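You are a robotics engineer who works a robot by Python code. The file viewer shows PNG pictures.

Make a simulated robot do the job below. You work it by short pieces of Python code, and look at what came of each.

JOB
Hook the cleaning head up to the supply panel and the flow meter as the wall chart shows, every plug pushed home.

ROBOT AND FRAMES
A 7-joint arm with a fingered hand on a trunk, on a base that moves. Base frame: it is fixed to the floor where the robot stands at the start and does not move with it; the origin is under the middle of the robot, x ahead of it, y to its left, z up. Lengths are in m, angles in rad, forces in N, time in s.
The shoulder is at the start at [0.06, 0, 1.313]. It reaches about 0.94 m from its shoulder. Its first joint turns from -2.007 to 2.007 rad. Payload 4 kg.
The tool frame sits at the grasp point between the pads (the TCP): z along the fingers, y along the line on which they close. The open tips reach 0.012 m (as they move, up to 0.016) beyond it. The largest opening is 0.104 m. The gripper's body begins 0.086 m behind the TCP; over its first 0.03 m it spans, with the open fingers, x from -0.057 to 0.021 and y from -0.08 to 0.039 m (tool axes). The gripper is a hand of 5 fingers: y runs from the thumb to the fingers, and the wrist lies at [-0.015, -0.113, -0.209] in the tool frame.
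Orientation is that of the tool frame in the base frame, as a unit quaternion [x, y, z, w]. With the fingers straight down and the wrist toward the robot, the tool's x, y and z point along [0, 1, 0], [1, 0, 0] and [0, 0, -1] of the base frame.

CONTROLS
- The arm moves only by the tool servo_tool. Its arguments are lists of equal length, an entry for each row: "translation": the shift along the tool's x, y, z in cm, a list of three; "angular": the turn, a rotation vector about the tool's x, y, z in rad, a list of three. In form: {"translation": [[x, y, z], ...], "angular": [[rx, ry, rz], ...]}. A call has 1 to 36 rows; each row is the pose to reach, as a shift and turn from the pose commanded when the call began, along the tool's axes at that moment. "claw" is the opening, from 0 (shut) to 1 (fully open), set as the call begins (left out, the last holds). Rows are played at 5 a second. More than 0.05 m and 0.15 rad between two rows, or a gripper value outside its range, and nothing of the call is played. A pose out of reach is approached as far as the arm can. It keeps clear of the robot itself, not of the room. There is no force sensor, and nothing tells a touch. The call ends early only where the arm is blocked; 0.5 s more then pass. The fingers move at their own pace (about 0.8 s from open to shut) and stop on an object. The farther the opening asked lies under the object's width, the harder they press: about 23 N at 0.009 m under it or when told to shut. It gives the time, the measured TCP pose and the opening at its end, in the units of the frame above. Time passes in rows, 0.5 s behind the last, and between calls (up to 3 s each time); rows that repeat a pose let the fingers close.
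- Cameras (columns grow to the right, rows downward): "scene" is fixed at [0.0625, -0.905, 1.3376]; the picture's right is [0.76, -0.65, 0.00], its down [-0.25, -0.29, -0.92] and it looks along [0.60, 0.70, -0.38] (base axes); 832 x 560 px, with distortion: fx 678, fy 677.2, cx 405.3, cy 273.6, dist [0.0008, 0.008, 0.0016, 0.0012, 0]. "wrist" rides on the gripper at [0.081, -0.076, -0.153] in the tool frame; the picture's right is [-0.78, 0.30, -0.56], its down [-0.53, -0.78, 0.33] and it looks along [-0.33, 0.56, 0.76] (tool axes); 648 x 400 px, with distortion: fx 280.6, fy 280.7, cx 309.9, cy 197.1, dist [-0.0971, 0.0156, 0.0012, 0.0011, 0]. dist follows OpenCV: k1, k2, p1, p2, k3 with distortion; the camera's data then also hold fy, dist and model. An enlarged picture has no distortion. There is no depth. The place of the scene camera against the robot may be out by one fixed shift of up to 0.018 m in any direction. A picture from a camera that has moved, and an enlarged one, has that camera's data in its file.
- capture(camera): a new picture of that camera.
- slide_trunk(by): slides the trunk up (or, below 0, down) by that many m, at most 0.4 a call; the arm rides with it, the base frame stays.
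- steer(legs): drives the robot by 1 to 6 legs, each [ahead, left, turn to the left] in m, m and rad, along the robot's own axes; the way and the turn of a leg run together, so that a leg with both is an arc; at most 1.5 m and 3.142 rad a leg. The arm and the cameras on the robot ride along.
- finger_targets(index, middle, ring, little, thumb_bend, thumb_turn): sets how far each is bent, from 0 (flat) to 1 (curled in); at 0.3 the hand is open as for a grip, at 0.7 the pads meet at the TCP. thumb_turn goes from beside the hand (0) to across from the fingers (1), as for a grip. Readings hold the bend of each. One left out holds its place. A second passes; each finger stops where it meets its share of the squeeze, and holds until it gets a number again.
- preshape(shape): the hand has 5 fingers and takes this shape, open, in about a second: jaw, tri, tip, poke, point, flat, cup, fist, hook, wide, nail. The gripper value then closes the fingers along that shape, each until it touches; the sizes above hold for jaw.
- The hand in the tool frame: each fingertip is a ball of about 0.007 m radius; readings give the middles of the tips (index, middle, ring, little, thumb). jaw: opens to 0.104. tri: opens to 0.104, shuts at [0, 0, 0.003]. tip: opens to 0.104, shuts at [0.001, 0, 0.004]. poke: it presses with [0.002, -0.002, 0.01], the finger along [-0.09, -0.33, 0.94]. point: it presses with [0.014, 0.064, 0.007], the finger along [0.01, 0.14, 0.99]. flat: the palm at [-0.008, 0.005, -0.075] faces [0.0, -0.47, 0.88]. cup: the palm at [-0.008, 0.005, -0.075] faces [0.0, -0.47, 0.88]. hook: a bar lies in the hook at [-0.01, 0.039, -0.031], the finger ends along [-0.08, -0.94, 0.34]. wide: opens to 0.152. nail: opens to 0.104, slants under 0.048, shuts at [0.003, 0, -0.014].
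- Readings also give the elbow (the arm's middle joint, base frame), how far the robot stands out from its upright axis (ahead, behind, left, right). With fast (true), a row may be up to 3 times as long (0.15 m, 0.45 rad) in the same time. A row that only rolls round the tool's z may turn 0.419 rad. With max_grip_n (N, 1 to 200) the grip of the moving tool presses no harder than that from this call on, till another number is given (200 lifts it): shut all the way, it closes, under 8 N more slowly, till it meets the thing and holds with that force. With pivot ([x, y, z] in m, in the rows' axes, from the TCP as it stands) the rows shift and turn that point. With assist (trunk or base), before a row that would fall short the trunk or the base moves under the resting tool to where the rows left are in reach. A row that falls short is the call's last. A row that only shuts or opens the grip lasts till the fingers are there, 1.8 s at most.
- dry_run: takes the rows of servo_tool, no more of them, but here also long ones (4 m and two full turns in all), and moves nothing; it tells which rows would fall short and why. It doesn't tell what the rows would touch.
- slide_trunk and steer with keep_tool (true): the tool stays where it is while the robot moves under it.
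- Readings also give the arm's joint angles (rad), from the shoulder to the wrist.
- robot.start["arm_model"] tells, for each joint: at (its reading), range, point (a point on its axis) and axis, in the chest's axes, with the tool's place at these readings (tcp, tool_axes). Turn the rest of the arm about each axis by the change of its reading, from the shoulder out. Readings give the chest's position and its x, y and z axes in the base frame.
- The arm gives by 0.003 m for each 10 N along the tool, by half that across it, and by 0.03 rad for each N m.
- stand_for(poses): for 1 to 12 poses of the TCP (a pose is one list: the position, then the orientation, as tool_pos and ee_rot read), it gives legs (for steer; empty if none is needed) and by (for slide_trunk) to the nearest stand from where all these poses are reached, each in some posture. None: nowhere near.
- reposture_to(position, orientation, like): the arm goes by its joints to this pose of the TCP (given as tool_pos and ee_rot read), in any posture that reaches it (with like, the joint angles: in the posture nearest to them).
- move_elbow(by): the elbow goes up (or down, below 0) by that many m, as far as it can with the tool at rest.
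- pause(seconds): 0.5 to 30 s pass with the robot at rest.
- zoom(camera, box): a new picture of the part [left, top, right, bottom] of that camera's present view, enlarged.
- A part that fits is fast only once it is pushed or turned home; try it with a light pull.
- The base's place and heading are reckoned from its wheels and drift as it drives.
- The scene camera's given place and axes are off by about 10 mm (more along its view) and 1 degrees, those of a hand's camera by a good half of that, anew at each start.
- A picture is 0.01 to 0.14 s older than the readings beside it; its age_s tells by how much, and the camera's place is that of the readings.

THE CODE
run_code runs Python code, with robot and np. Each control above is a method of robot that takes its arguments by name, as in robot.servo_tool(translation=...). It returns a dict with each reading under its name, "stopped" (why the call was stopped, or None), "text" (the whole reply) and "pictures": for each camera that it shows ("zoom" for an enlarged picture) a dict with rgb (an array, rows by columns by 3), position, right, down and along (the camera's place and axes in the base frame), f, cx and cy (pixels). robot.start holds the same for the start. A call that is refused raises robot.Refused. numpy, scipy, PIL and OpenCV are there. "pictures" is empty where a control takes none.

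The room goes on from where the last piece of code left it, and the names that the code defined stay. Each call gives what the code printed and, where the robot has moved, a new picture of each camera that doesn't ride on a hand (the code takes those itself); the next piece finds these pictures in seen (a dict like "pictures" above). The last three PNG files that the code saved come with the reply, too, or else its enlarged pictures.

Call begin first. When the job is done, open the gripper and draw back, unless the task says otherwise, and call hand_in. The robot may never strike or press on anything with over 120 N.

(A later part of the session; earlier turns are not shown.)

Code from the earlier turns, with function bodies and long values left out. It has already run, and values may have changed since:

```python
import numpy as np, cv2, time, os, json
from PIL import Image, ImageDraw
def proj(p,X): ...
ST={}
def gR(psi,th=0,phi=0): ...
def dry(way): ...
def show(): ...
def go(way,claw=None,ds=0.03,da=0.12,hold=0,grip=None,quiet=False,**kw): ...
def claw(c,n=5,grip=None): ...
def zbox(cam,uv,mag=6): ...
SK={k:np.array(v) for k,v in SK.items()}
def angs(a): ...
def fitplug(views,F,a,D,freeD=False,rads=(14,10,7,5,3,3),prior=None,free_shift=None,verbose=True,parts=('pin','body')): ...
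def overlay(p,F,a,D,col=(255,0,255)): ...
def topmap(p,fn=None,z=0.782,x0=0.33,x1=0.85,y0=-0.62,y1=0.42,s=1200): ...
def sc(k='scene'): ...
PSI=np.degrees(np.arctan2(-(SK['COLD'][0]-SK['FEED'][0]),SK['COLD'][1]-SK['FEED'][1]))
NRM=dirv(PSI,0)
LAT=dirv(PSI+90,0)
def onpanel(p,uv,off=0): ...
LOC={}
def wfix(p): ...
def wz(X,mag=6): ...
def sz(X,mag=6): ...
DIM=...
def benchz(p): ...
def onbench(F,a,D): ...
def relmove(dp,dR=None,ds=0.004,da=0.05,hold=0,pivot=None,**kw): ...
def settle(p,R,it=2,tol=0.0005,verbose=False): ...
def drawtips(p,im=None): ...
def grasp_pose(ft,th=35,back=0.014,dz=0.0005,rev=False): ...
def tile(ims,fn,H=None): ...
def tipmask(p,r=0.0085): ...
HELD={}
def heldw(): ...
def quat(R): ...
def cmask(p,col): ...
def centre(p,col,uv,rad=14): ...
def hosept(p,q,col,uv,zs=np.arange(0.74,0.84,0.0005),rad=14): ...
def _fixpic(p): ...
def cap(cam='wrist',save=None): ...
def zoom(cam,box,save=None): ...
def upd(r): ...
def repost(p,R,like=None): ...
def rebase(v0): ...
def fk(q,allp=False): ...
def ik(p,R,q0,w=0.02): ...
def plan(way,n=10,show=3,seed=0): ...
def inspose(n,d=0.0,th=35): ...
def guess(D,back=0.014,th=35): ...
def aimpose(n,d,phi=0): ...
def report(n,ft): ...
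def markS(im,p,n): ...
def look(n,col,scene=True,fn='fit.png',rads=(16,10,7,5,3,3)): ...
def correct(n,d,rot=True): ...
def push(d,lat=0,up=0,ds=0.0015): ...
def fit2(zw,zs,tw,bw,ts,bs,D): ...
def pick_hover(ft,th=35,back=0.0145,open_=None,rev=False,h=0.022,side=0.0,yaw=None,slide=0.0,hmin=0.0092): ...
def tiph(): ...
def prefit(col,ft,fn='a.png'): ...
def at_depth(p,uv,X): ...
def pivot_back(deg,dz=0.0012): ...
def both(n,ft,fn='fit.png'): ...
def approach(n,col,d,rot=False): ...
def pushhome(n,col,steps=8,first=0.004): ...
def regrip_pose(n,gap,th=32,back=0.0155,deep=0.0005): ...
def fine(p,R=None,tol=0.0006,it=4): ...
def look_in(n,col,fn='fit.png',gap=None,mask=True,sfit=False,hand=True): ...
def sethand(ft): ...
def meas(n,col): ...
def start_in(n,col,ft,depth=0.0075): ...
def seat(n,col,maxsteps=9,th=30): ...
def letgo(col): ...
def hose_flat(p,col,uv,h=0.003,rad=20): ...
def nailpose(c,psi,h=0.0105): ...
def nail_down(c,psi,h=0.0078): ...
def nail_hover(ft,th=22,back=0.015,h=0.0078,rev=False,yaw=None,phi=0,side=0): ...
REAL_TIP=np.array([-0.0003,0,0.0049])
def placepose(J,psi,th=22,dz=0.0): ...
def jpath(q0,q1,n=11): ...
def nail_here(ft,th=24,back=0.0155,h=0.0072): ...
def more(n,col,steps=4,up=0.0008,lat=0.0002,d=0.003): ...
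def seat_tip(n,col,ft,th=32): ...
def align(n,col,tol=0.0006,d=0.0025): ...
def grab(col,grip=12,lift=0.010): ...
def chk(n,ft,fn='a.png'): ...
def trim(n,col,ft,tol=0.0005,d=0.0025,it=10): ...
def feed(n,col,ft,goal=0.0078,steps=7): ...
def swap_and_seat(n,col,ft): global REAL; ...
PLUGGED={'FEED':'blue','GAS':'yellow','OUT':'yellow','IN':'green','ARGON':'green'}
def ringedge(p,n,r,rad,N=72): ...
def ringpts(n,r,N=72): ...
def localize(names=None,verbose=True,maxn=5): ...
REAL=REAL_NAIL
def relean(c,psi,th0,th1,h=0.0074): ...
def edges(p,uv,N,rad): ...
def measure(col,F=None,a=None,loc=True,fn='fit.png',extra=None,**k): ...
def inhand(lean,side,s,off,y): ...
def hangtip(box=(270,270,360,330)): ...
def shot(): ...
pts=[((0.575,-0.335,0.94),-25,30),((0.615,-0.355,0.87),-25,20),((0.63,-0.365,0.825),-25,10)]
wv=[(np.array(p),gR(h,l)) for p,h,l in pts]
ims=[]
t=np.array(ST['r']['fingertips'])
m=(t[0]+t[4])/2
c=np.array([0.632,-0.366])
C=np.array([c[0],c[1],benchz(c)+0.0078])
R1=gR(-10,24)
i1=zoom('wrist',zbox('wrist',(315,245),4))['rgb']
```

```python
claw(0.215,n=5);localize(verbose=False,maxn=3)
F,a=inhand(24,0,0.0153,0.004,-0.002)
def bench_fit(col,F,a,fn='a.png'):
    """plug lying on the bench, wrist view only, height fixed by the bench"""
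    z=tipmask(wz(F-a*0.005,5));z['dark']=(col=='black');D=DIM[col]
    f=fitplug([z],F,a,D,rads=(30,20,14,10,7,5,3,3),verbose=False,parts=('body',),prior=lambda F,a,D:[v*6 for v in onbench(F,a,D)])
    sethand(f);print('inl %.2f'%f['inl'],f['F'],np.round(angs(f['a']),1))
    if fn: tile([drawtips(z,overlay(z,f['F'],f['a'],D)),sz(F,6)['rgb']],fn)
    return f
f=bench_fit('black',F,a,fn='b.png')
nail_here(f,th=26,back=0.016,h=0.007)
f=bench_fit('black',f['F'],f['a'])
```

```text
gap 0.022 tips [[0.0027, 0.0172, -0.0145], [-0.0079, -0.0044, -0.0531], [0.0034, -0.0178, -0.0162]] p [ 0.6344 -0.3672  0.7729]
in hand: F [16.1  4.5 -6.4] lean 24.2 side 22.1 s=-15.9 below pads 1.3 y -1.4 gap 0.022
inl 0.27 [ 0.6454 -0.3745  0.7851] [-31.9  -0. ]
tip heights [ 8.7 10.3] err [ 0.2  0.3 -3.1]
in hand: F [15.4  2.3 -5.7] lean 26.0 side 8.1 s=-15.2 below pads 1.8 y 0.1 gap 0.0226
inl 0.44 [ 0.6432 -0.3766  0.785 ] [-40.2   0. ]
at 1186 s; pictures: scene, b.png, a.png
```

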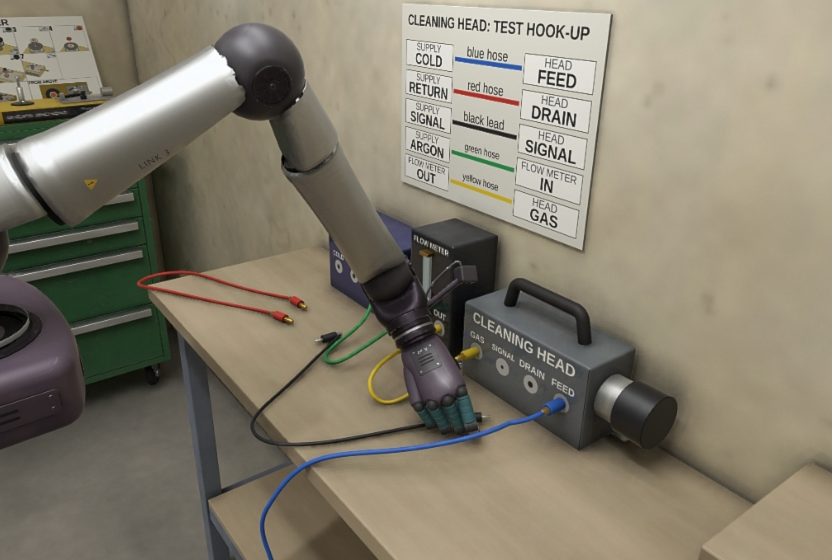

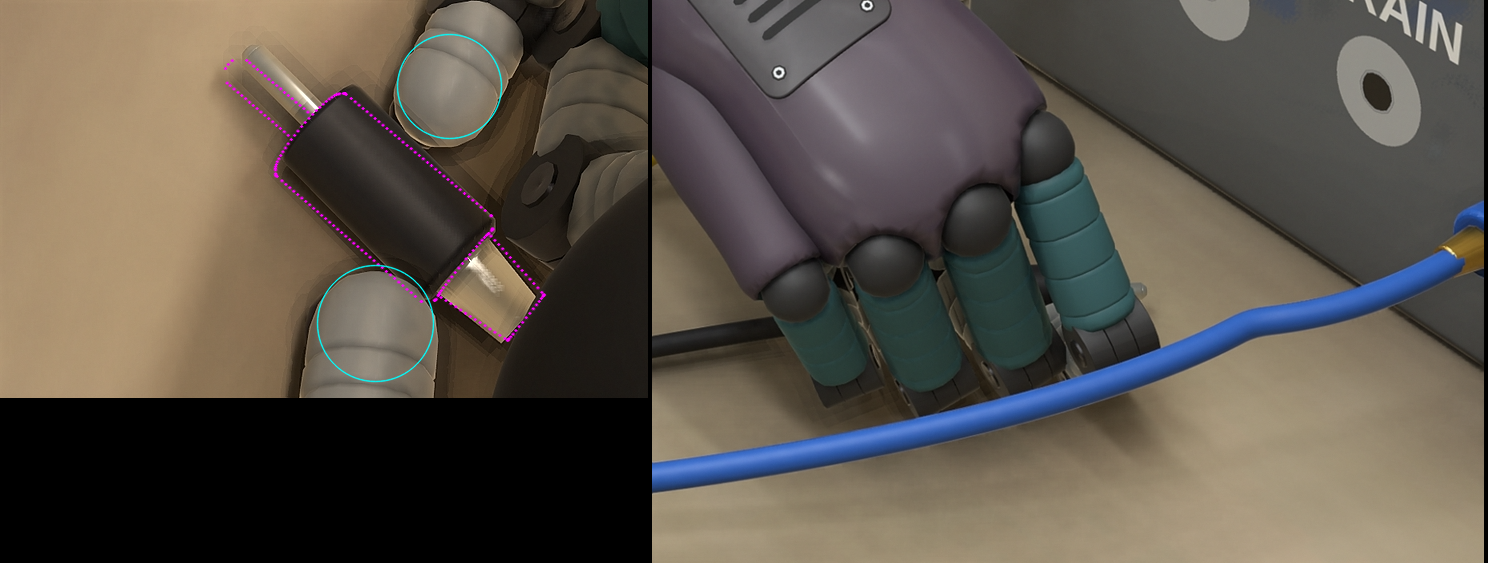

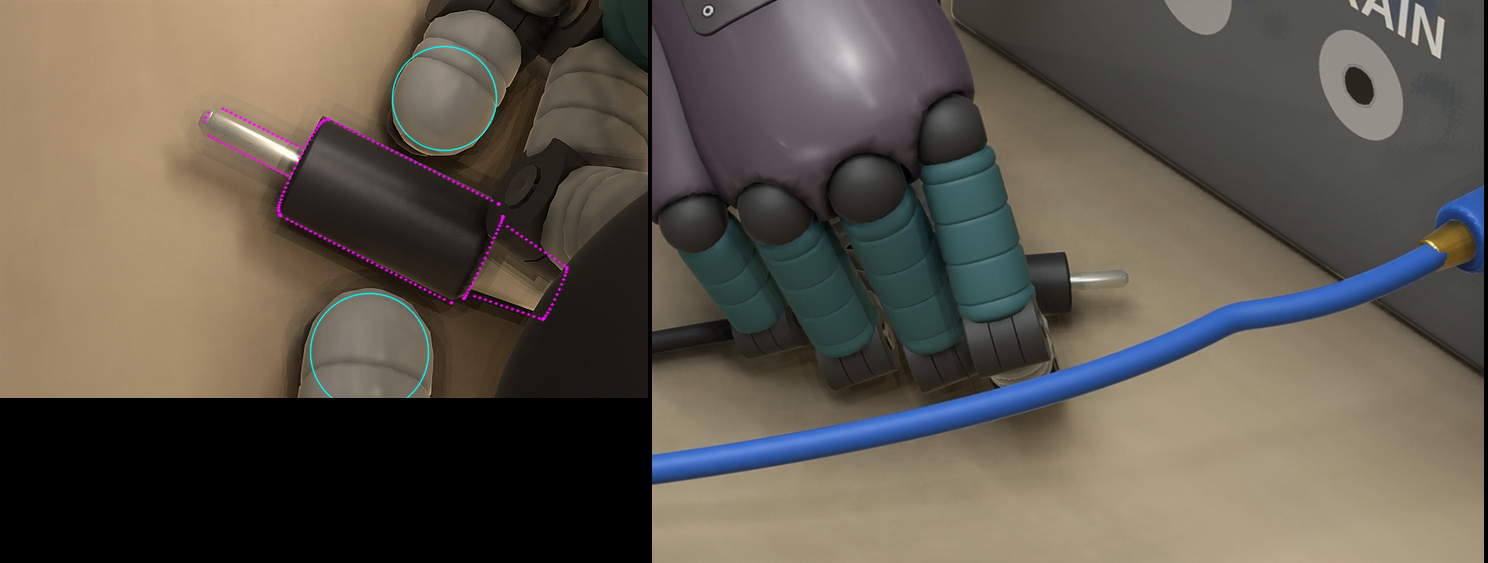

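```python
claw(0,n=8,grip=5);relmove([0,0,0.022],hold=2,max_grip_n=12)
def meas2(col,F=None,a=None,fn='fit.png',loc=True,smag=12):
    if loc: localize(verbose=False,maxn=4)
    if F is None: F,a=heldw()
    D=DIM[col];z=tipmask(wz(F-a*0.003,6));s=sz(F,smag);z['dark']=s['dark']=False
    def pr(F,a,D):
        Ft=LOC['tR'].T@(F-LOC['tp']);at=LOC['tR'].T@a;o=Ft+((REAL-Ft)@at)*at-REAL
        return [(o@np.array([-at[2],0,at[0]])-0.002)*1.5e3,(o[1]+0.0018)*1e3]
    f=fitplug([z],F,a,D,rads=(16,10,7,5,3,3),verbose=False,prior=pr)
    sethand(f);f['im']=overlay(z,f['F'],f['a'],D);f['s']=s;print('inl %.2f'%f['inl'])
    if fn: tile([f['im'],overlay(s,f['F'],f['a'],D)],fn)
    return f
localize(verbose=False,maxn=4);F,a=inhand(25,3,0.0153,0.002,-0.0018)
ft=meas2('black',F,a,loc=False)
```

```text
gap 0.0106 tips [[0.0042, 0.0107, -0.0139], [-0.0078, -0.003, -0.0564], [0.0033, -0.0124, -0.0163]] p [ 0.6369 -0.3666  0.7737]
in hand: F [15.8 -2.2 -6.5] lean 23.8 side 1.0 s=-15.0 below pads 1.5 y -2.5 gap 0.0089
inl 0.31
at 1190 s; pictures: scene, fit.png
```

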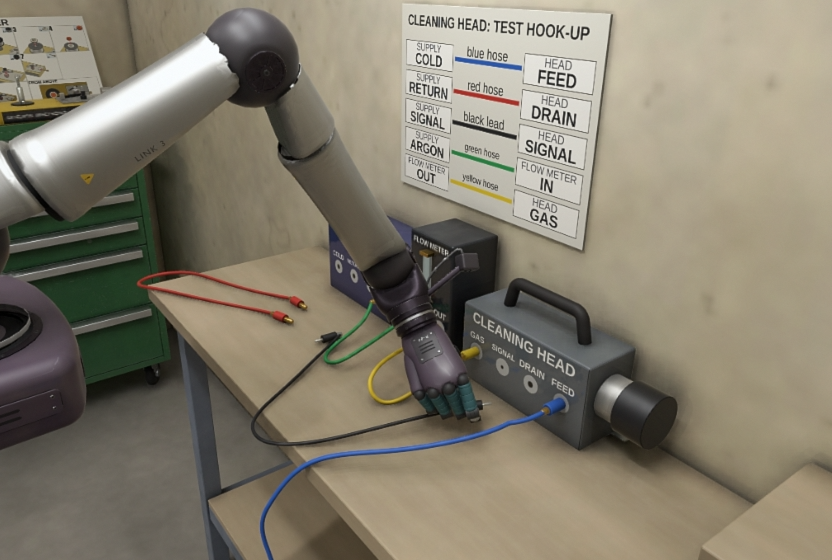

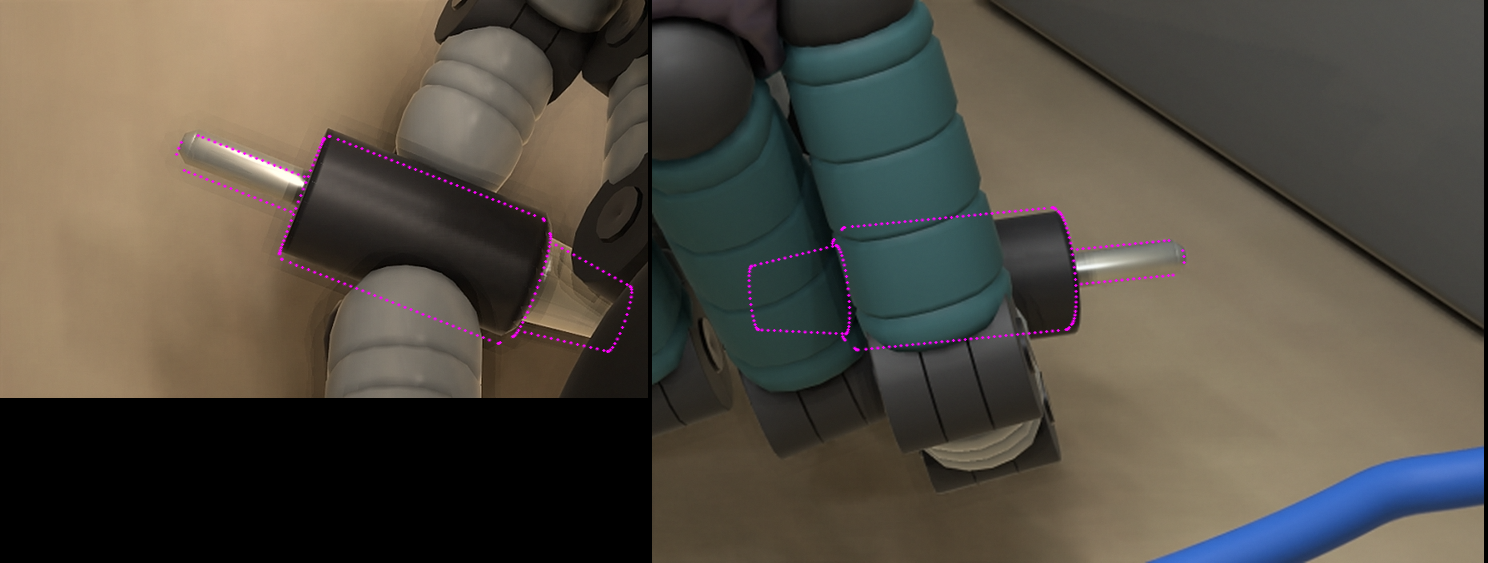

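```python
def handmask(s):
    h=cv2.cvtColor(s['rgb'],cv2.COLOR_RGB2HSV).astype(int);m=((h[...,0]>75)&(h[...,0]<100)&(h[...,1]>60)).astype(np.uint8)
    m=cv2.morphologyEx(m,cv2.MORPH_OPEN,np.ones((5,5),np.uint8));return cv2.dilate(m,np.ones((13,13),np.uint8))
def meas2(col,F=None,a=None,fn='fit.png',loc=True,scene=True,off=0.002,front=0.008,wl=0.15):
    if loc: localize(verbose=False,maxn=4)
    if F is None: F,a=heldw()
    D=DIM[col];z=tipmask(wz(F-a*0.003,6));s=sz(F,12);z['dark']=s['dark']=(col=='black');a0=LOC['tR'].T@a
    def pr(F,a,D):
        Ft=LOC['tR'].T@(F-LOC['tp']);at=LOC['tR'].T@a;o=Ft+((REAL-Ft)@at)*at-REAL
        return [(o@np.array([-at[2],0,at[0]])-off)*(1e3 if scene else 20e3),np.degrees(at[2]-a0[2])*wl]
    f=fitplug([z],F,a,D,rads=(16,10,7,5,3),verbose=False,prior=lambda F,a,D:np.array(pr(F,a,D))*[10,3],parts=('body',))
    if scene:
        m=handmask(s);u0=proj(s,f['F']-f['a']*front)[0];m[:,:int(u0)]=1;s['mask']=m
        f=fitplug([z,s],f['F'],f['a'],D,rads=(8,5,3,3),verbose=False,prior=pr,parts=('body',),free_shift=[1e-4,1e-4])
    sethand(f);f['im']=overlay(z,f['F'],f['a'],D);f['s']=s;f['ims']=[f['im'],overlay(s,f['F'],f['a'],D)]
    if fn: tile(f['ims'],fn)
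    return f
ft=meas2('black')
```

```text
in hand: F [15.9 -1.4 -6.4] lean 22.5 side 0.1 s=-15.1 below pads 2.0 y -1.5 gap 0.0089
at 1190 s; pictures: fit.png
```

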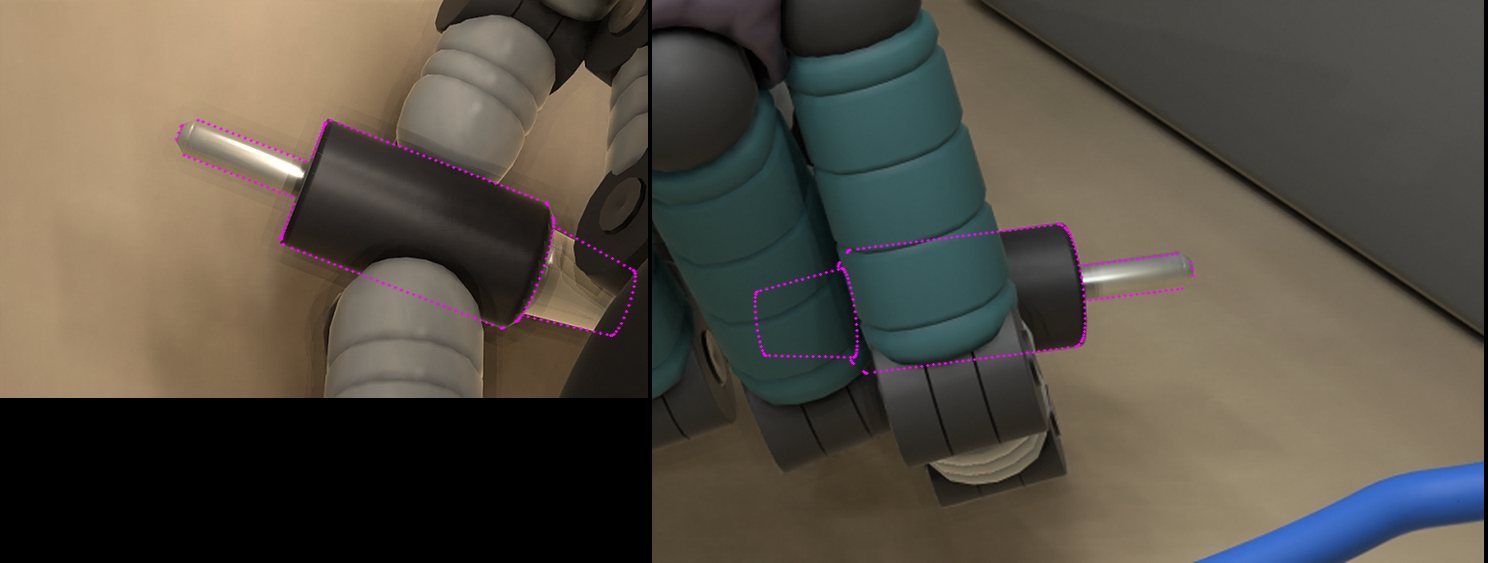

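```python
def measb(n,off=0.002,fn='fit.png'):
    ft=meas2('black',scene=False,fn=None,off=off);ft['e'],ft['ang']=report(n,ft);print('   ',LOC['inl'])
    if ST['r']['finger_gap']<0.003: raise SystemExit('plug lost')
    s=sz(SK[n]-NRM*0.008,15);z=ft['views'][0];ft['sraw']=s
    if fn: tile([markS(ft['im'],z,n),markS(overlay(s,ft['F'],ft['a'],ft['D']),s,n)],fn)
    return ft
pa,Ra=aimpose('HSIG',0.012)
way=[(pa-NRM*0.018-[0,0,0.002]-LAT*0.004,Ra),(pa,Ra)]
print(pa,dry(way)['text'][:60])
go(way,ds=0.006,da=0.05,hold=2);show()
ft=measb('HSIG')
```

```text
[ 0.6662 -0.3537  0.8209] every row is in reach
fingertips at the last pose, as now be
at [ 0.6651 -0.3521  0.8197] err mm [ 1.1 -1.5  1.2] rot deg [-0.13  0.11  0.46] gap 0.0089
p [ 0.6651 -0.3521  0.8197] gap 0.0089 q [0.326, 0.976, 0.206, 1.611, 1.587, -0.73, -0.281] elbow [0.383, -0.2415, 1.2981]
in hand: F [16.1 -1.3 -6.8] lean 20.7 side 0.9 s=-15.1 below pads 2.0 y -1.5 gap 0.0089
HSIG: tip 13.31 mm short, left 1.01 up -0.37 | axis at face left 0.73 up 0.07 | yaw -1.2 pitch 1.9 | body gap 27.30
    {'GAS': 58, 'HSIG': 72, 'DRAIN': 72, 'FEED': 55}
at 1193 s; pictures: scene, fit.png
```

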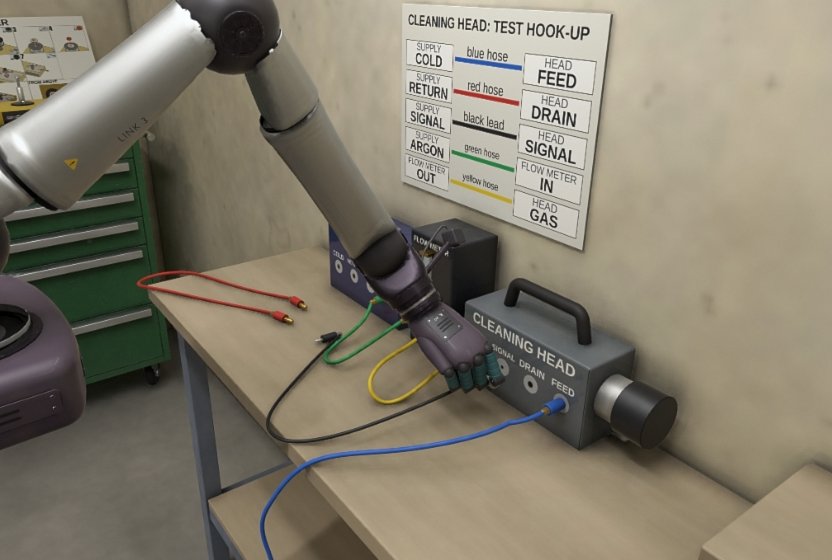

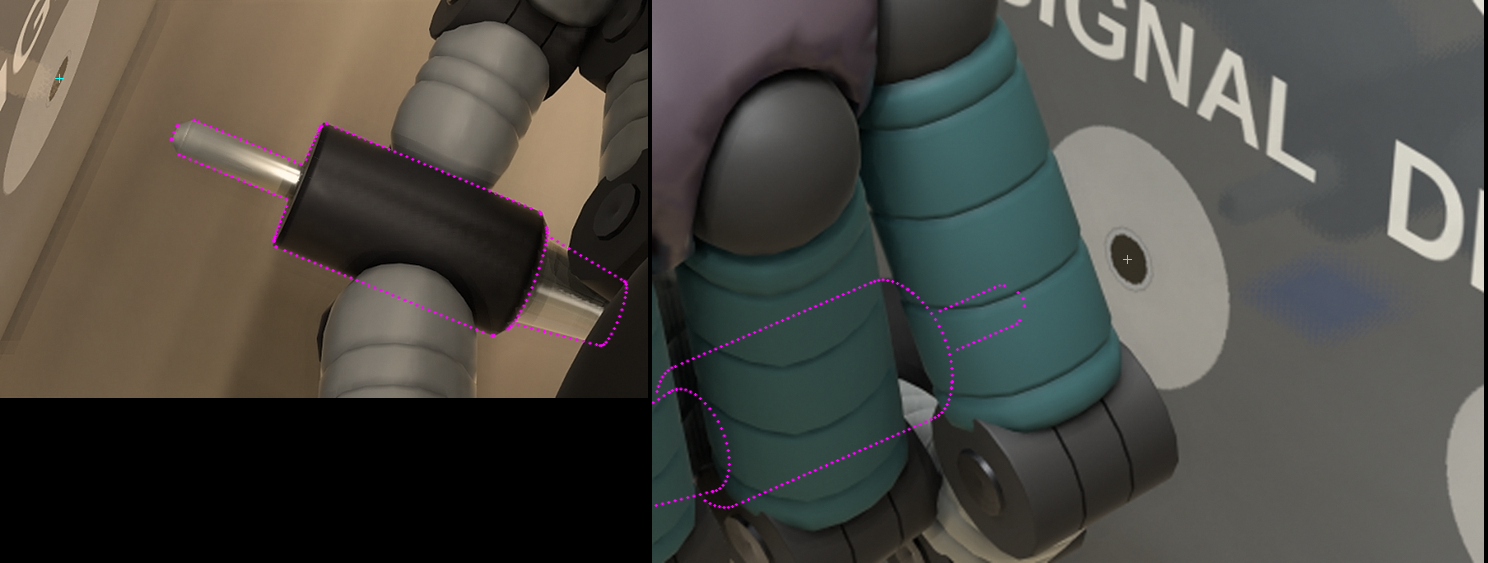

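```python
def alignb(n,ft,tol=0.00045,d=0.0025,it=12):
    for i in range(it):
        e=ft['e'];r=np.hypot(*e[1:])
        if r<tol and e[0]<d+0.0015: break
        g=np.where(np.abs(e[1:])>0.002,0.8,0.45)*(np.abs(e[1:])>0.00025)
        relmove(NRM*(e[0]-d)*(abs(e[0]-d)>0.0012)-LAT*e[1]*g[0]-np.array([0,0,e[2]*g[1]]),hold=2,ds=0.003);ft=measb(n)
    return ft
ft=alignb('HSIG',ft,d=0.003)
```

```text
in hand: F [15.6 -0.8 -5.9] lean 24.4 side 2.8 s=-15.1 below pads 2.0 y -1.5 gap 0.0089
HSIG: tip 2.86 mm short, left -1.00 up -1.59 | axis at face left -1.15 up -1.68 | yaw -3.0 pitch -1.8 | body gap 16.83
    {'GAS': 57, 'HSIG': 72, 'DRAIN': 72, 'FEED': 55}
in hand: F [15.5 -0.7 -5.8] lean 25.0 side 3.1 s=-15.0 below pads 2.0 y -1.5 gap 0.0089
HSIG: tip 2.80 mm short, left -1.32 up -1.59 | axis at face left -1.48 up -1.71 | yaw -3.3 pitch -2.4 | body gap 16.76
    {'GAS': 57, 'HSIG': 72, 'DRAIN': 72, 'FEED': 53}
in hand: F [16.1 -1.3 -6.8] lean 20.7 side 0.9 s=-15.1 below pads 2.0 y -1.5 gap 0.0089
HSIG: tip 2.71 mm short, left 0.20 up 1.06 | axis at face left 0.15 up 1.16 | yaw -1.1 pitch 2.0 | body gap 16.70
    {'GAS': 5, 'HSIG': 8, 'DRAIN': 12, 'FEED': 9}
in hand: F [15.6 -0.8 -5.9] lean 24.5 side 2.8 s=-15.1 below pads 2.0 y -1.5 gap 0.0089
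HSIG: tip 2.10 mm short, left -1.01 up -1.14 | axis at face left -1.12 up -1.20 | yaw -3.0 pitch -1.8 | body gap 16.07
    {'GAS': 57, 'HSIG': 72, 'DRAIN': 72, 'FEED': 55}
in hand: F [15.6 -0.7 -5.8] lean 24.9 side 3.0 s=-15.1 below pads 2.0 y -1.5 gap 0.0089
HSIG: tip 2.12 mm short, left -0.74 up -1.50 | axis at face left -0.86 up -1.58 | yaw -3.3 pitch -2.2 | body gap 16.09
    {'GAS': 58, 'HSIG': 72, 'DRAIN': 72, 'FEED': 55}
in hand: F [15.5 -0.7 -5.8] lean 25.0 side 3.2 s=-15.1 below pads 2.0 y -1.5 gap 0.0089
HSIG: tip 1.86 mm short, left -0.57 up -0.14 | axis at face left -0.68 up -0.22 | yaw -3.4 pitch -2.3 | body gap 15.82
    {'GAS': 58, 'HSIG': 71, 'DRAIN': 71, 'FEED': 53}
in hand: F [15.5 -0.7 -5.8] lean 25.1 side 3.1 s=-15.1 below pads 2.0 y -1.5 gap 0.0089
HSIG: tip 1.70 mm short, left -0.03 up 0.29 | axis at face left -0.13 up 0.22 | yaw -3.4 pitch -2.4 | body gap 15.66
    {'GAS': 58, 'HSIG': 72, 'DRAIN': 72, 'FEED': 55}
at 1199 s; pictures: scene, fit.png
```

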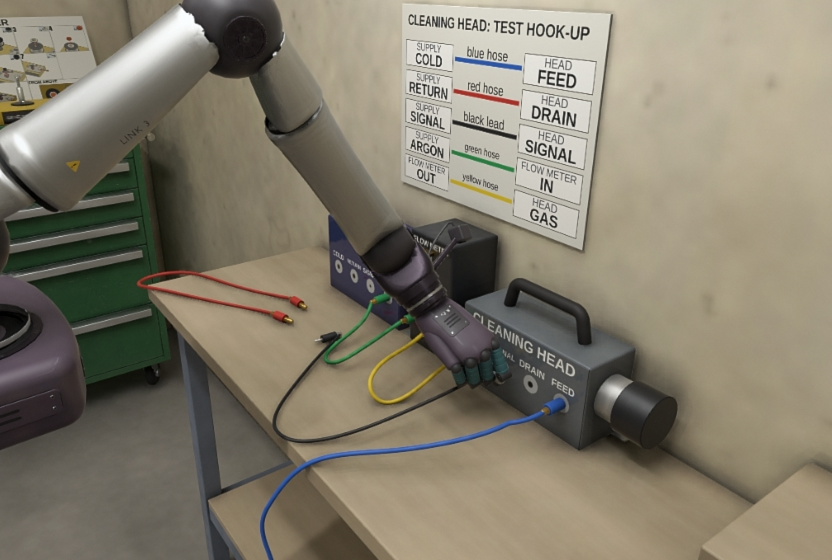

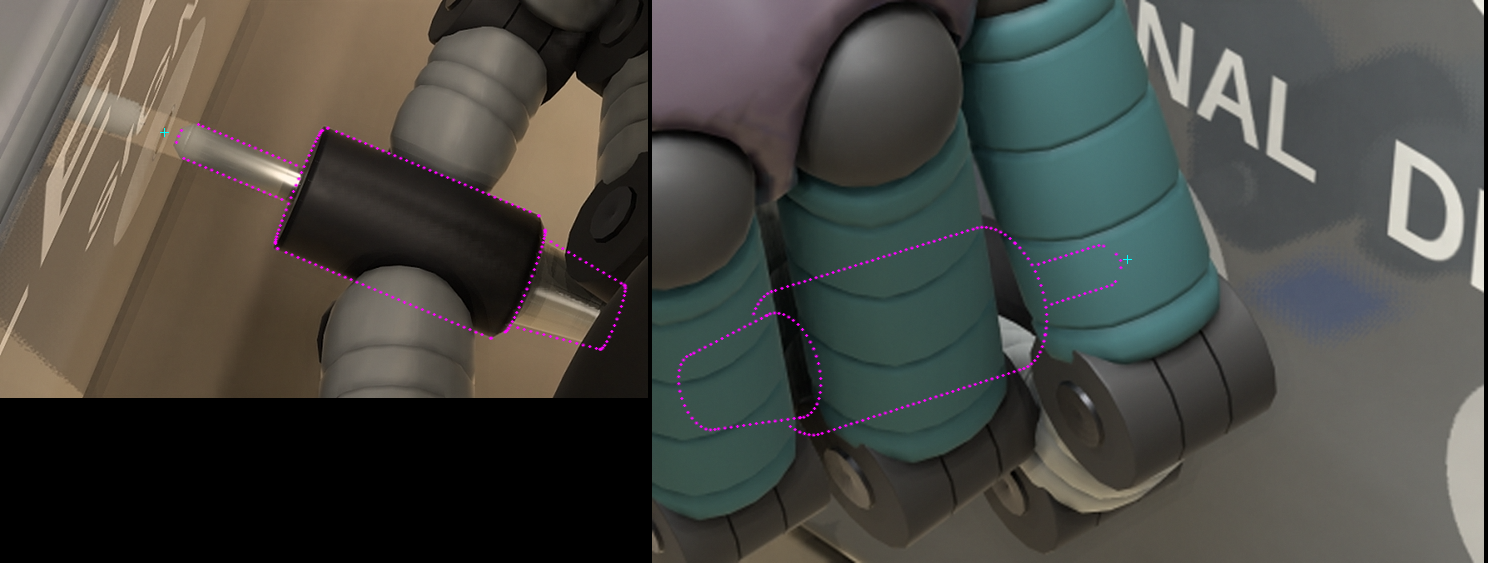

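```python
def measb(n,off=0.002,fn='fit.png'):
    localize(verbose=False,maxn=4)
    if sum(LOC['inl'].values())<60: print('poor loc',LOC['inl']);localize(verbose=False,maxn=4)
    F,a=inhand(BK['lean'],np.degrees(np.arcsin(HELD['a'][1])),-HELD['s'],BK['off'],-0.0015)
    ft=meas2('black',F,a,scene=False,fn=None,off=BK['off'],loc=False,wl=5.0);ft['e'],ft['ang']=report(n,ft);ft['ok']=sum(LOC['inl'].values())>=60
    if not ft['ok']: print('   ',LOC['inl'])
    if ST['r']['finger_gap']<0.003: raise SystemExit('plug lost')
    s=sz(SK[n]-NRM*0.012,15);z=ft['views'][0];ft['sraw']=s;s2=dict(s);im=(255*(s['rgb']/255.)**0.7).astype(np.uint8);s2['rgb']=im
    if fn: tile([markS(ft['im'],z,n),markS(overlay(s2,ft['F'],ft['a'],ft['D']),s,n)],fn)
    return ft
BK=dict(lean=20.7,off=0.002)
ft=measb('HSIG');ft=alignb('HSIG',ft,d=0.0025)
```

```text
in hand: F [16.1 -1.3 -6.8] lean 20.7 side 0.9 s=-15.1 below pads 2.0 y -1.5 gap 0.0089
HSIG: tip 1.53 mm short, left 1.10 up 2.53 | axis at face left 1.07 up 2.59 | yaw -1.2 pitch 2.0 | body gap 15.51
in hand: F [16.1 -1.3 -6.8] lean 20.7 side 0.8 s=-15.1 below pads 2.0 y -1.5 gap 0.0089
HSIG: tip 2.22 mm short, left 1.02 up 1.29 | axis at face left 0.97 up 1.36 | yaw -1.1 pitch 2.0 | body gap 16.21
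in hand: F [16.1 -1.3 -6.8] lean 20.7 side 0.8 s=-15.1 below pads 2.0 y -1.5 gap 0.0089
HSIG: tip 2.04 mm short, left 0.36 up 0.43 | axis at face left 0.32 up 0.49 | yaw -1.1 pitch 1.9 | body gap 16.03
in hand: F [16.1 -1.3 -6.8] lean 20.7 side 0.8 s=-15.1 below pads 2.0 y -1.5 gap 0.0089
HSIG: tip 2.02 mm short, left 0.40 up 0.51 | axis at face left 0.36 up 0.57 | yaw -1.1 pitch 1.9 | body gap 16.01
in hand: F [16.1 -1.3 -6.8] lean 20.7 side 0.8 s=-15.1 below pads 2.0 y -1.5 gap 0.0089
HSIG: tip 2.21 mm short, left -0.27 up -0.07 | axis at face left -0.31 up 0.01 | yaw -1.1 pitch 1.9 | body gap 16.20
at 1202 s; pictures: scene, fit.png
```

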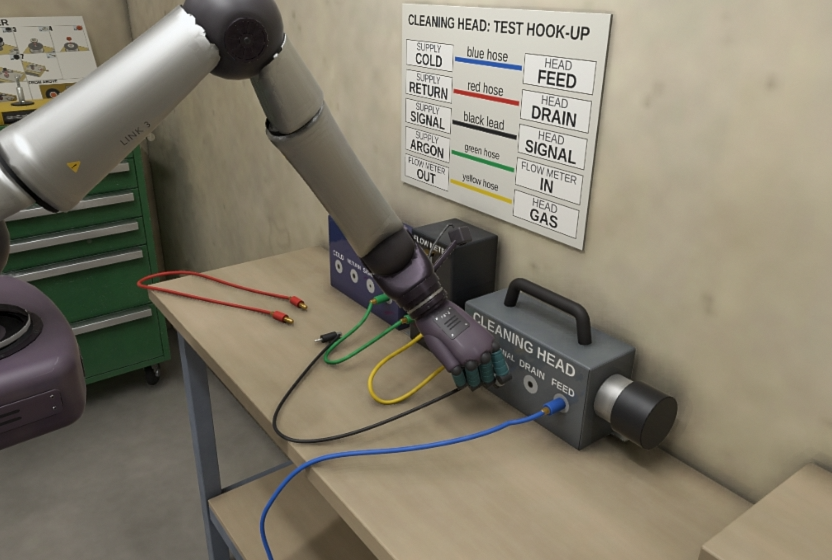

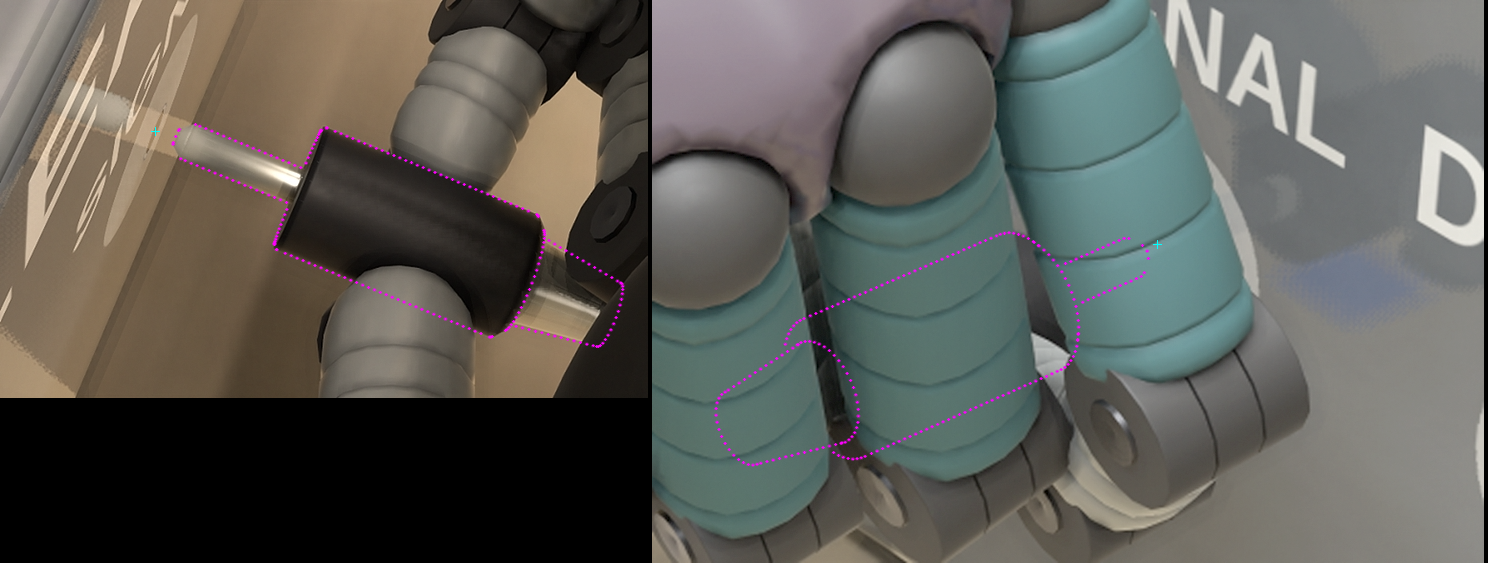

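```python
def feedb(n,ft,goal=0.0072,steps=6):
    e=ft['e'];B=np.c_[NRM,LAT,[0,0,1]];d0=e[0];cmd=d0+0.003
    push(cmd,lat=-e[1]*0.4,up=-e[2]*0.4);ims=[]
    for i in range(steps):
        ft=measb(n);dep=-ft['e'][0];lag=cmd-(d0+dep);print('   depth %.1f lag %.1f'%(dep*1e3,lag*1e3));ims.append(ft['im'])
        if dep>=goal or lag>0.006: break
        if dep<0.0012 and lag>0.002: print('not entering');break
        yw=np.radians(ft['ang'][0]);st=np.array([0.0025 if lag<0.0035 else 0.0,np.clip(yw*0.015,-0.001,0.001)+0.0002,0.0002])
        cmd+=st[0];relmove(B@st,ds=0.0015,hold=2)
    ST['lag']=lag;tile(ims[-3:],'a.png');return ft
ft=feedb('HSIG',ft)
```

```text
in hand: F [16.4 -1.7 -6.7] lean 20.7 side 2.1 s=-15.3 below pads 2.0 y -2.3 gap 0.0083
HSIG: tip -3.41 mm short, left -0.23 up -0.67 | axis at face left -0.09 up -0.79 | yaw -2.3 pitch 2.0 | body gap 10.57
   depth 3.4 lag -0.4
in hand: F [15.5 -2.1 -7. ] lean 20.7 side -1.8 s=-14.5 below pads 2.0 y -1.6 gap 0.0088
HSIG: tip -4.34 mm short, left -0.45 up -0.50 | axis at face left -0.56 up -0.65 | yaw 1.5 pitch 1.9 | body gap 9.64
   depth 4.3 lag 1.2
in hand: F [15.4 -1.8 -7.1] lean 20.7 side -0.7 s=-14.4 below pads 2.0 y -1.6 gap 0.0082
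HSIG: tip -6.01 mm short, left -0.09 up -0.05 | axis at face left -0.13 up -0.25 | yaw 0.4 pitch 1.9 | body gap 7.98
   depth 6.0 lag 2.0
poor loc {}
in hand: F [15.  -1.8 -7.2] lean 20.7 side -0.9 s=-14.0 below pads 2.0 y -1.6 gap 0.0082
HSIG: tip -7.81 mm short, left 0.15 up 0.39 | axis at face left 0.08 up 0.13 | yaw 0.5 pitch 1.9 | body gap 6.19
    {}
   depth 7.8 lag 2.7
at 1207 s; pictures: scene, fit.png, a.png
```

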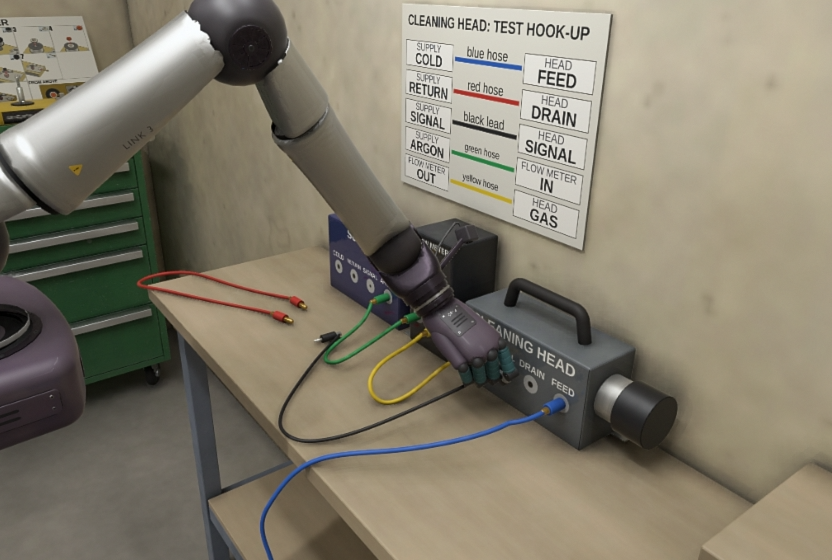

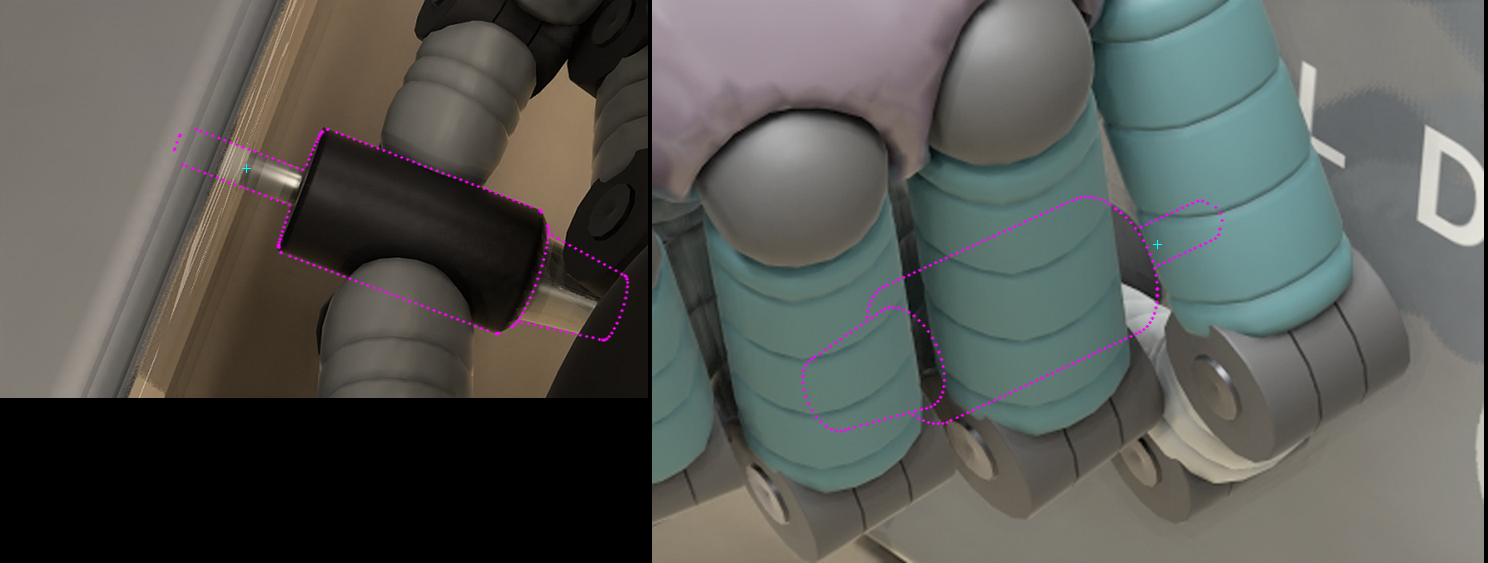

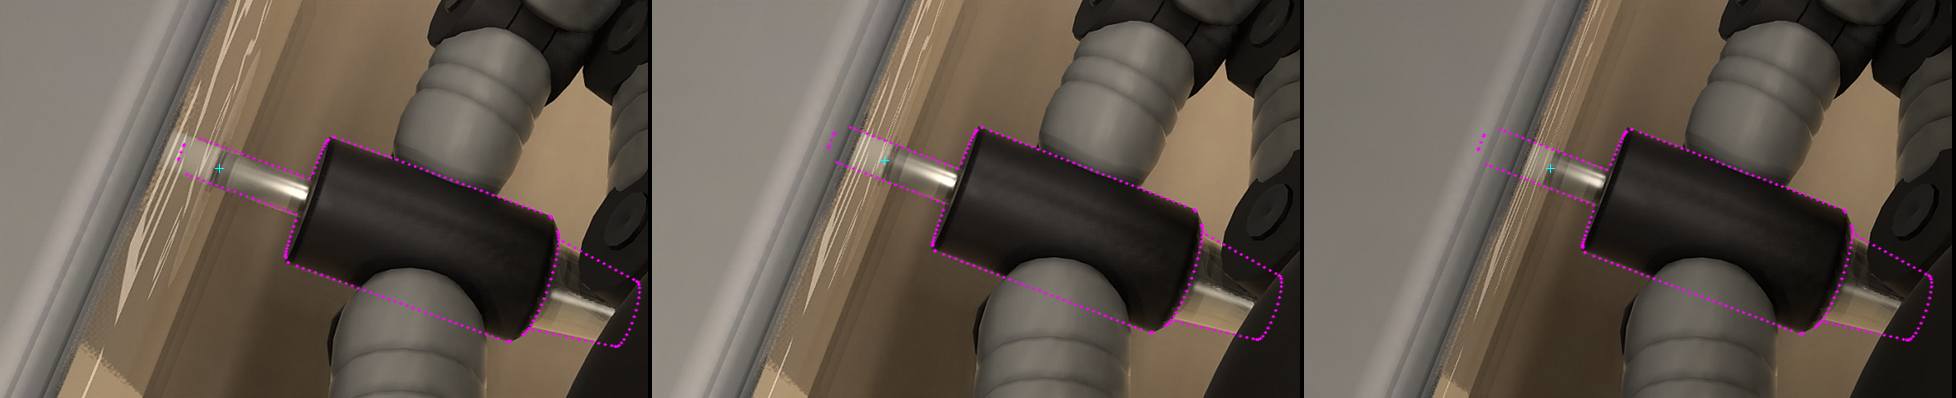

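```python
src=open('lib19.py').read();i=src.index('def look_in');j=src.index('REAL=np.array')
exec(src[i:j].replace("    if mask: tipmask(z)\n","    z['dark']=s['dark']=(col=='black')\n    if mask: tipmask(z)\n"))
src=open('lib20.py').read();i=src.index('def seat');j=src.index('def letgo')
exec(src[i:j].replace("    p0=LOC['tp'].copy();g0","    if ft['ang'][1]>1.8: relmove([0,0,min(0.0015,np.radians(ft['ang'][1])*0.022)],hold=2);ft=look_in(n,col,fn=None)\n    p0=LOC['tp'].copy();g0"))
def swap(n,col,ft):
    global REAL
    D=DIM[col];g=(SK[n]-ft['F'])@NRM
    relmove(-NRM*max(0,ST.pop('lag',0)-0.001),ds=0.002,hold=1)
    claw((2*D[0]+0.009)/0.104,n=6)
    relmove(-NRM*0.003+[0,0,0.02],ds=0.005);relmove(-NRM*0.04+[0,0,0.045],gR(PSI,30)@ST['R'].T,ds=0.012,hold=1)
    upd(robot.preshape(shape='tip'));REAL=REAL_TIP;claw((2*D[0]+0.009)/0.104,n=5);PLUGGED[n]=col
    return look_in(n,col,gap=g,mask=False,hand=False,sfit=True)
ft=swap('HSIG','black',ft)
```

```text
gap 0.0238 tips [[0.0019, 0.0191, -0.0145], [-0.0081, -0.004, -0.0485], [0.0016, -0.0191, -0.0149]] p [ 0.6893 -0.3554  0.8205]
gap 0.0211 tips [[0.0003, 0.0187, 0.0041], [-0.0095, -0.0043, -0.0467], [-0.0002, -0.0191, 0.004]] p [ 0.6457 -0.3503  0.8842]
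HSIG: tip -8.42 mm short, left 0.08 up 0.09 | axis at face left 0.17 up -0.23 | yaw -0.6 pitch 2.1 | body gap 5.57
   inl 0.93 tool depth -59.7 left -0.2 up 50.9 tips [[0.0003, 0.0187, 0.0041], [-0.0002, -0.0191, 0.004]]
at 1216 s; pictures: scene, fit.png
```

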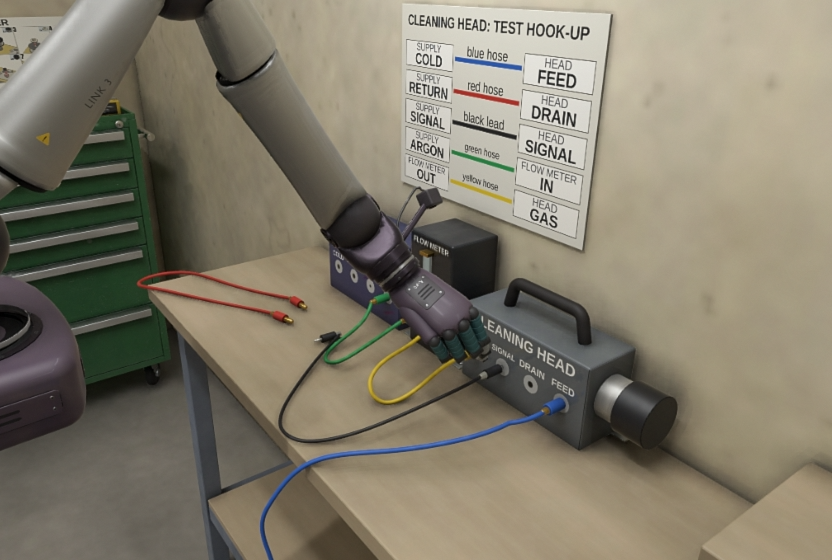

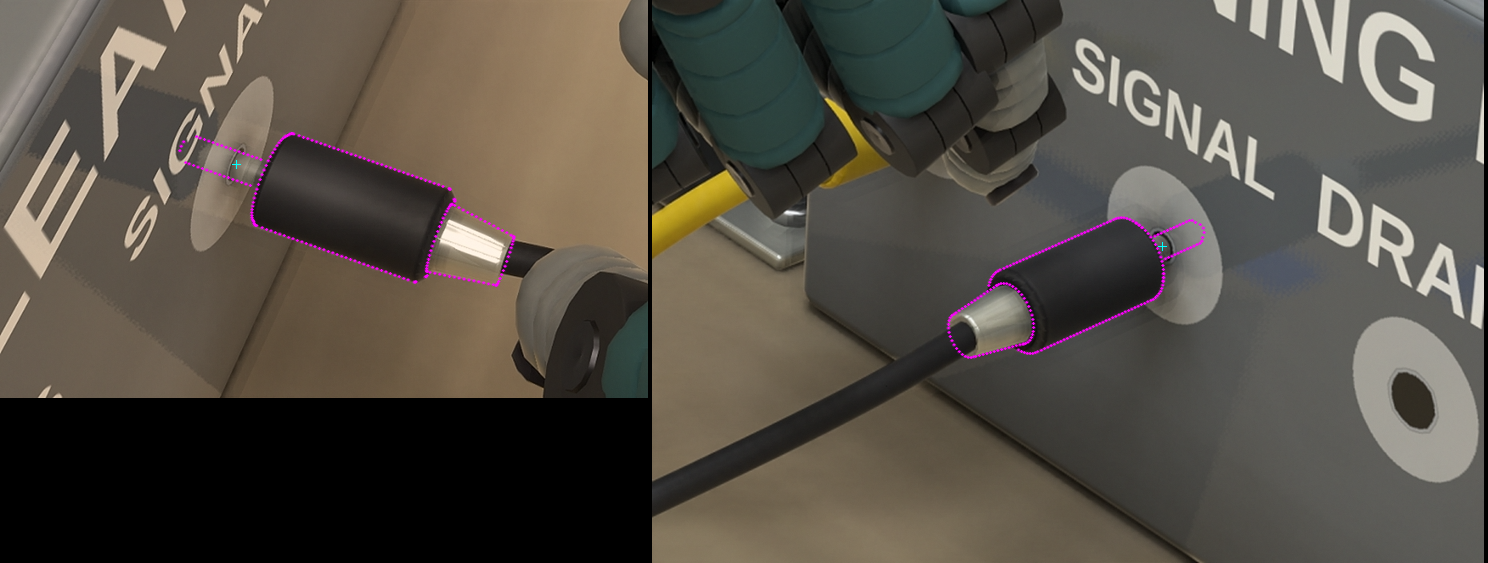

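```python
ft=seat_tip('HSIG','black',ft)
```

```text
gap 0.0211 tips [[0.0003, 0.0187, 0.0041], [-0.0095, -0.0043, -0.0467], [-0.0002, -0.0191, 0.004]] p [ 0.664  -0.3517  0.8383]
in hand: F [26.8  0.2 23.4] lean 29.2 side 0.2 s=-32.6 below pads 2.9 y 0.1 gap 0.0211
HSIG: tip -8.50 mm short, left 0.13 up 0.20 | axis at face left 0.16 up -0.24 | yaw -0.3 pitch 3.0 | body gap 5.48
   inl 0.96 tool depth -40.6 left 0.5 up 5.0 tips [[0.0003, 0.0187, 0.0041], [-0.0002, -0.0191, 0.004]]
fine err [-0.3  0.3  0.3]
gap 0.0001 tips [[0.0012, 0.0059, 0.0044], [-0.0087, -0.0026, -0.0584], [0.0014, -0.0096, 0.0022]] p [ 0.6659 -0.3535  0.8346]
in hand: F [27.8 -1.2 19.8] lean 29.3 side -0.3 s=-31.8 below pads -0.8 y -1.1 gap 0.0001
HSIG: tip -8.71 mm short, left 0.14 up 0.14 | axis at face left 0.13 up -0.24 | yaw 0.0 pitch 2.5 | body gap 5.28
   inl 0.85 tool depth -39.3 left -0.9 up 1.7 tips [[0.0012, 0.0059, 0.0044], [0.0014, -0.0096, 0.0022]]
in hand: F [27.5 -1.3 20.5] lean 30.1 side -0.7 s=-31.9 below pads -0.4 y -0.9 gap 0.0001
HSIG: tip -8.82 mm short, left 0.10 up 0.09 | axis at face left 0.02 up -0.20 | yaw 0.5 pitch 1.9 | body gap 5.17
   inl 0.86 tool depth -39.4 left -1.2 up 2.5 tips [[0.0012, 0.0059, 0.0044], [0.0014, -0.0096, 0.0022]]
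in hand: F [27.5 -1.6 19.8] lean 29.5 side -1.2 s=-31.5 below pads -0.7 y -1.0 gap 0.0001
HSIG: tip -9.02 mm short, left 0.11 up 0.13 | axis at face left -0.05 up -0.22 | yaw 1.1 pitch 2.2 | body gap 4.97
   inl 0.88 tool depth -38.8 left -1.7 up 2.0 tips [[0.0014, 0.0069, 0.0048], [-0.0003, -0.0101, 0.0018]]
in hand: F [27. -2. 20.] lean 30.3 side -2.0 s=-31.3 below pads -0.7 y -0.9 gap 0.0001
HSIG: tip -9.87 mm short, left 0.12 up 0.08 | axis at face left -0.21 up -0.15 | yaw 1.9 pitch 1.3 | body gap 4.12
   inl 0.84 tool depth -37.6 left -2.3 up 2.7 tips [[0.0014, 0.0069, 0.0048], [-0.0003, -0.0101, 0.0018]]
in hand: F [27.  -1.4 20.4] lean 30.3 side -1.1 s=-31.4 below pads -0.4 y -0.7 gap 0.0001
HSIG: tip -13.46 mm short, left 0.13 up 0.12 | axis at face left -0.07 up -0.17 | yaw 0.9 pitch 1.2 | body gap 0.53
   inl 0.86 tool depth -34.2 left -1.3 up 3.1 tips [[0.0014, 0.0069, 0.0048], [-0.0003, -0.0101, 0.0018]]
in hand: F [27.  -1.6 19.7] lean 29.9 side -1.2 s=-31.1 below pads -0.8 y -0.9 gap 0.0001
HSIG: tip -14.79 mm short, left 0.20 up 0.17 | axis at face left -0.02 up -0.22 | yaw 0.9 pitch 1.5 | body gap -0.79
   inl 0.83 tool depth -32.5 left -1.4 up 2.5 tips [[0.0014, 0.0069, 0.0048], [-0.0003, -0.0101, 0.0018]]
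cmd [12.   1.9  1. ] moved [ 6.9 -0.2  0. ]
at 1227 s; pictures: scene, a.png
```

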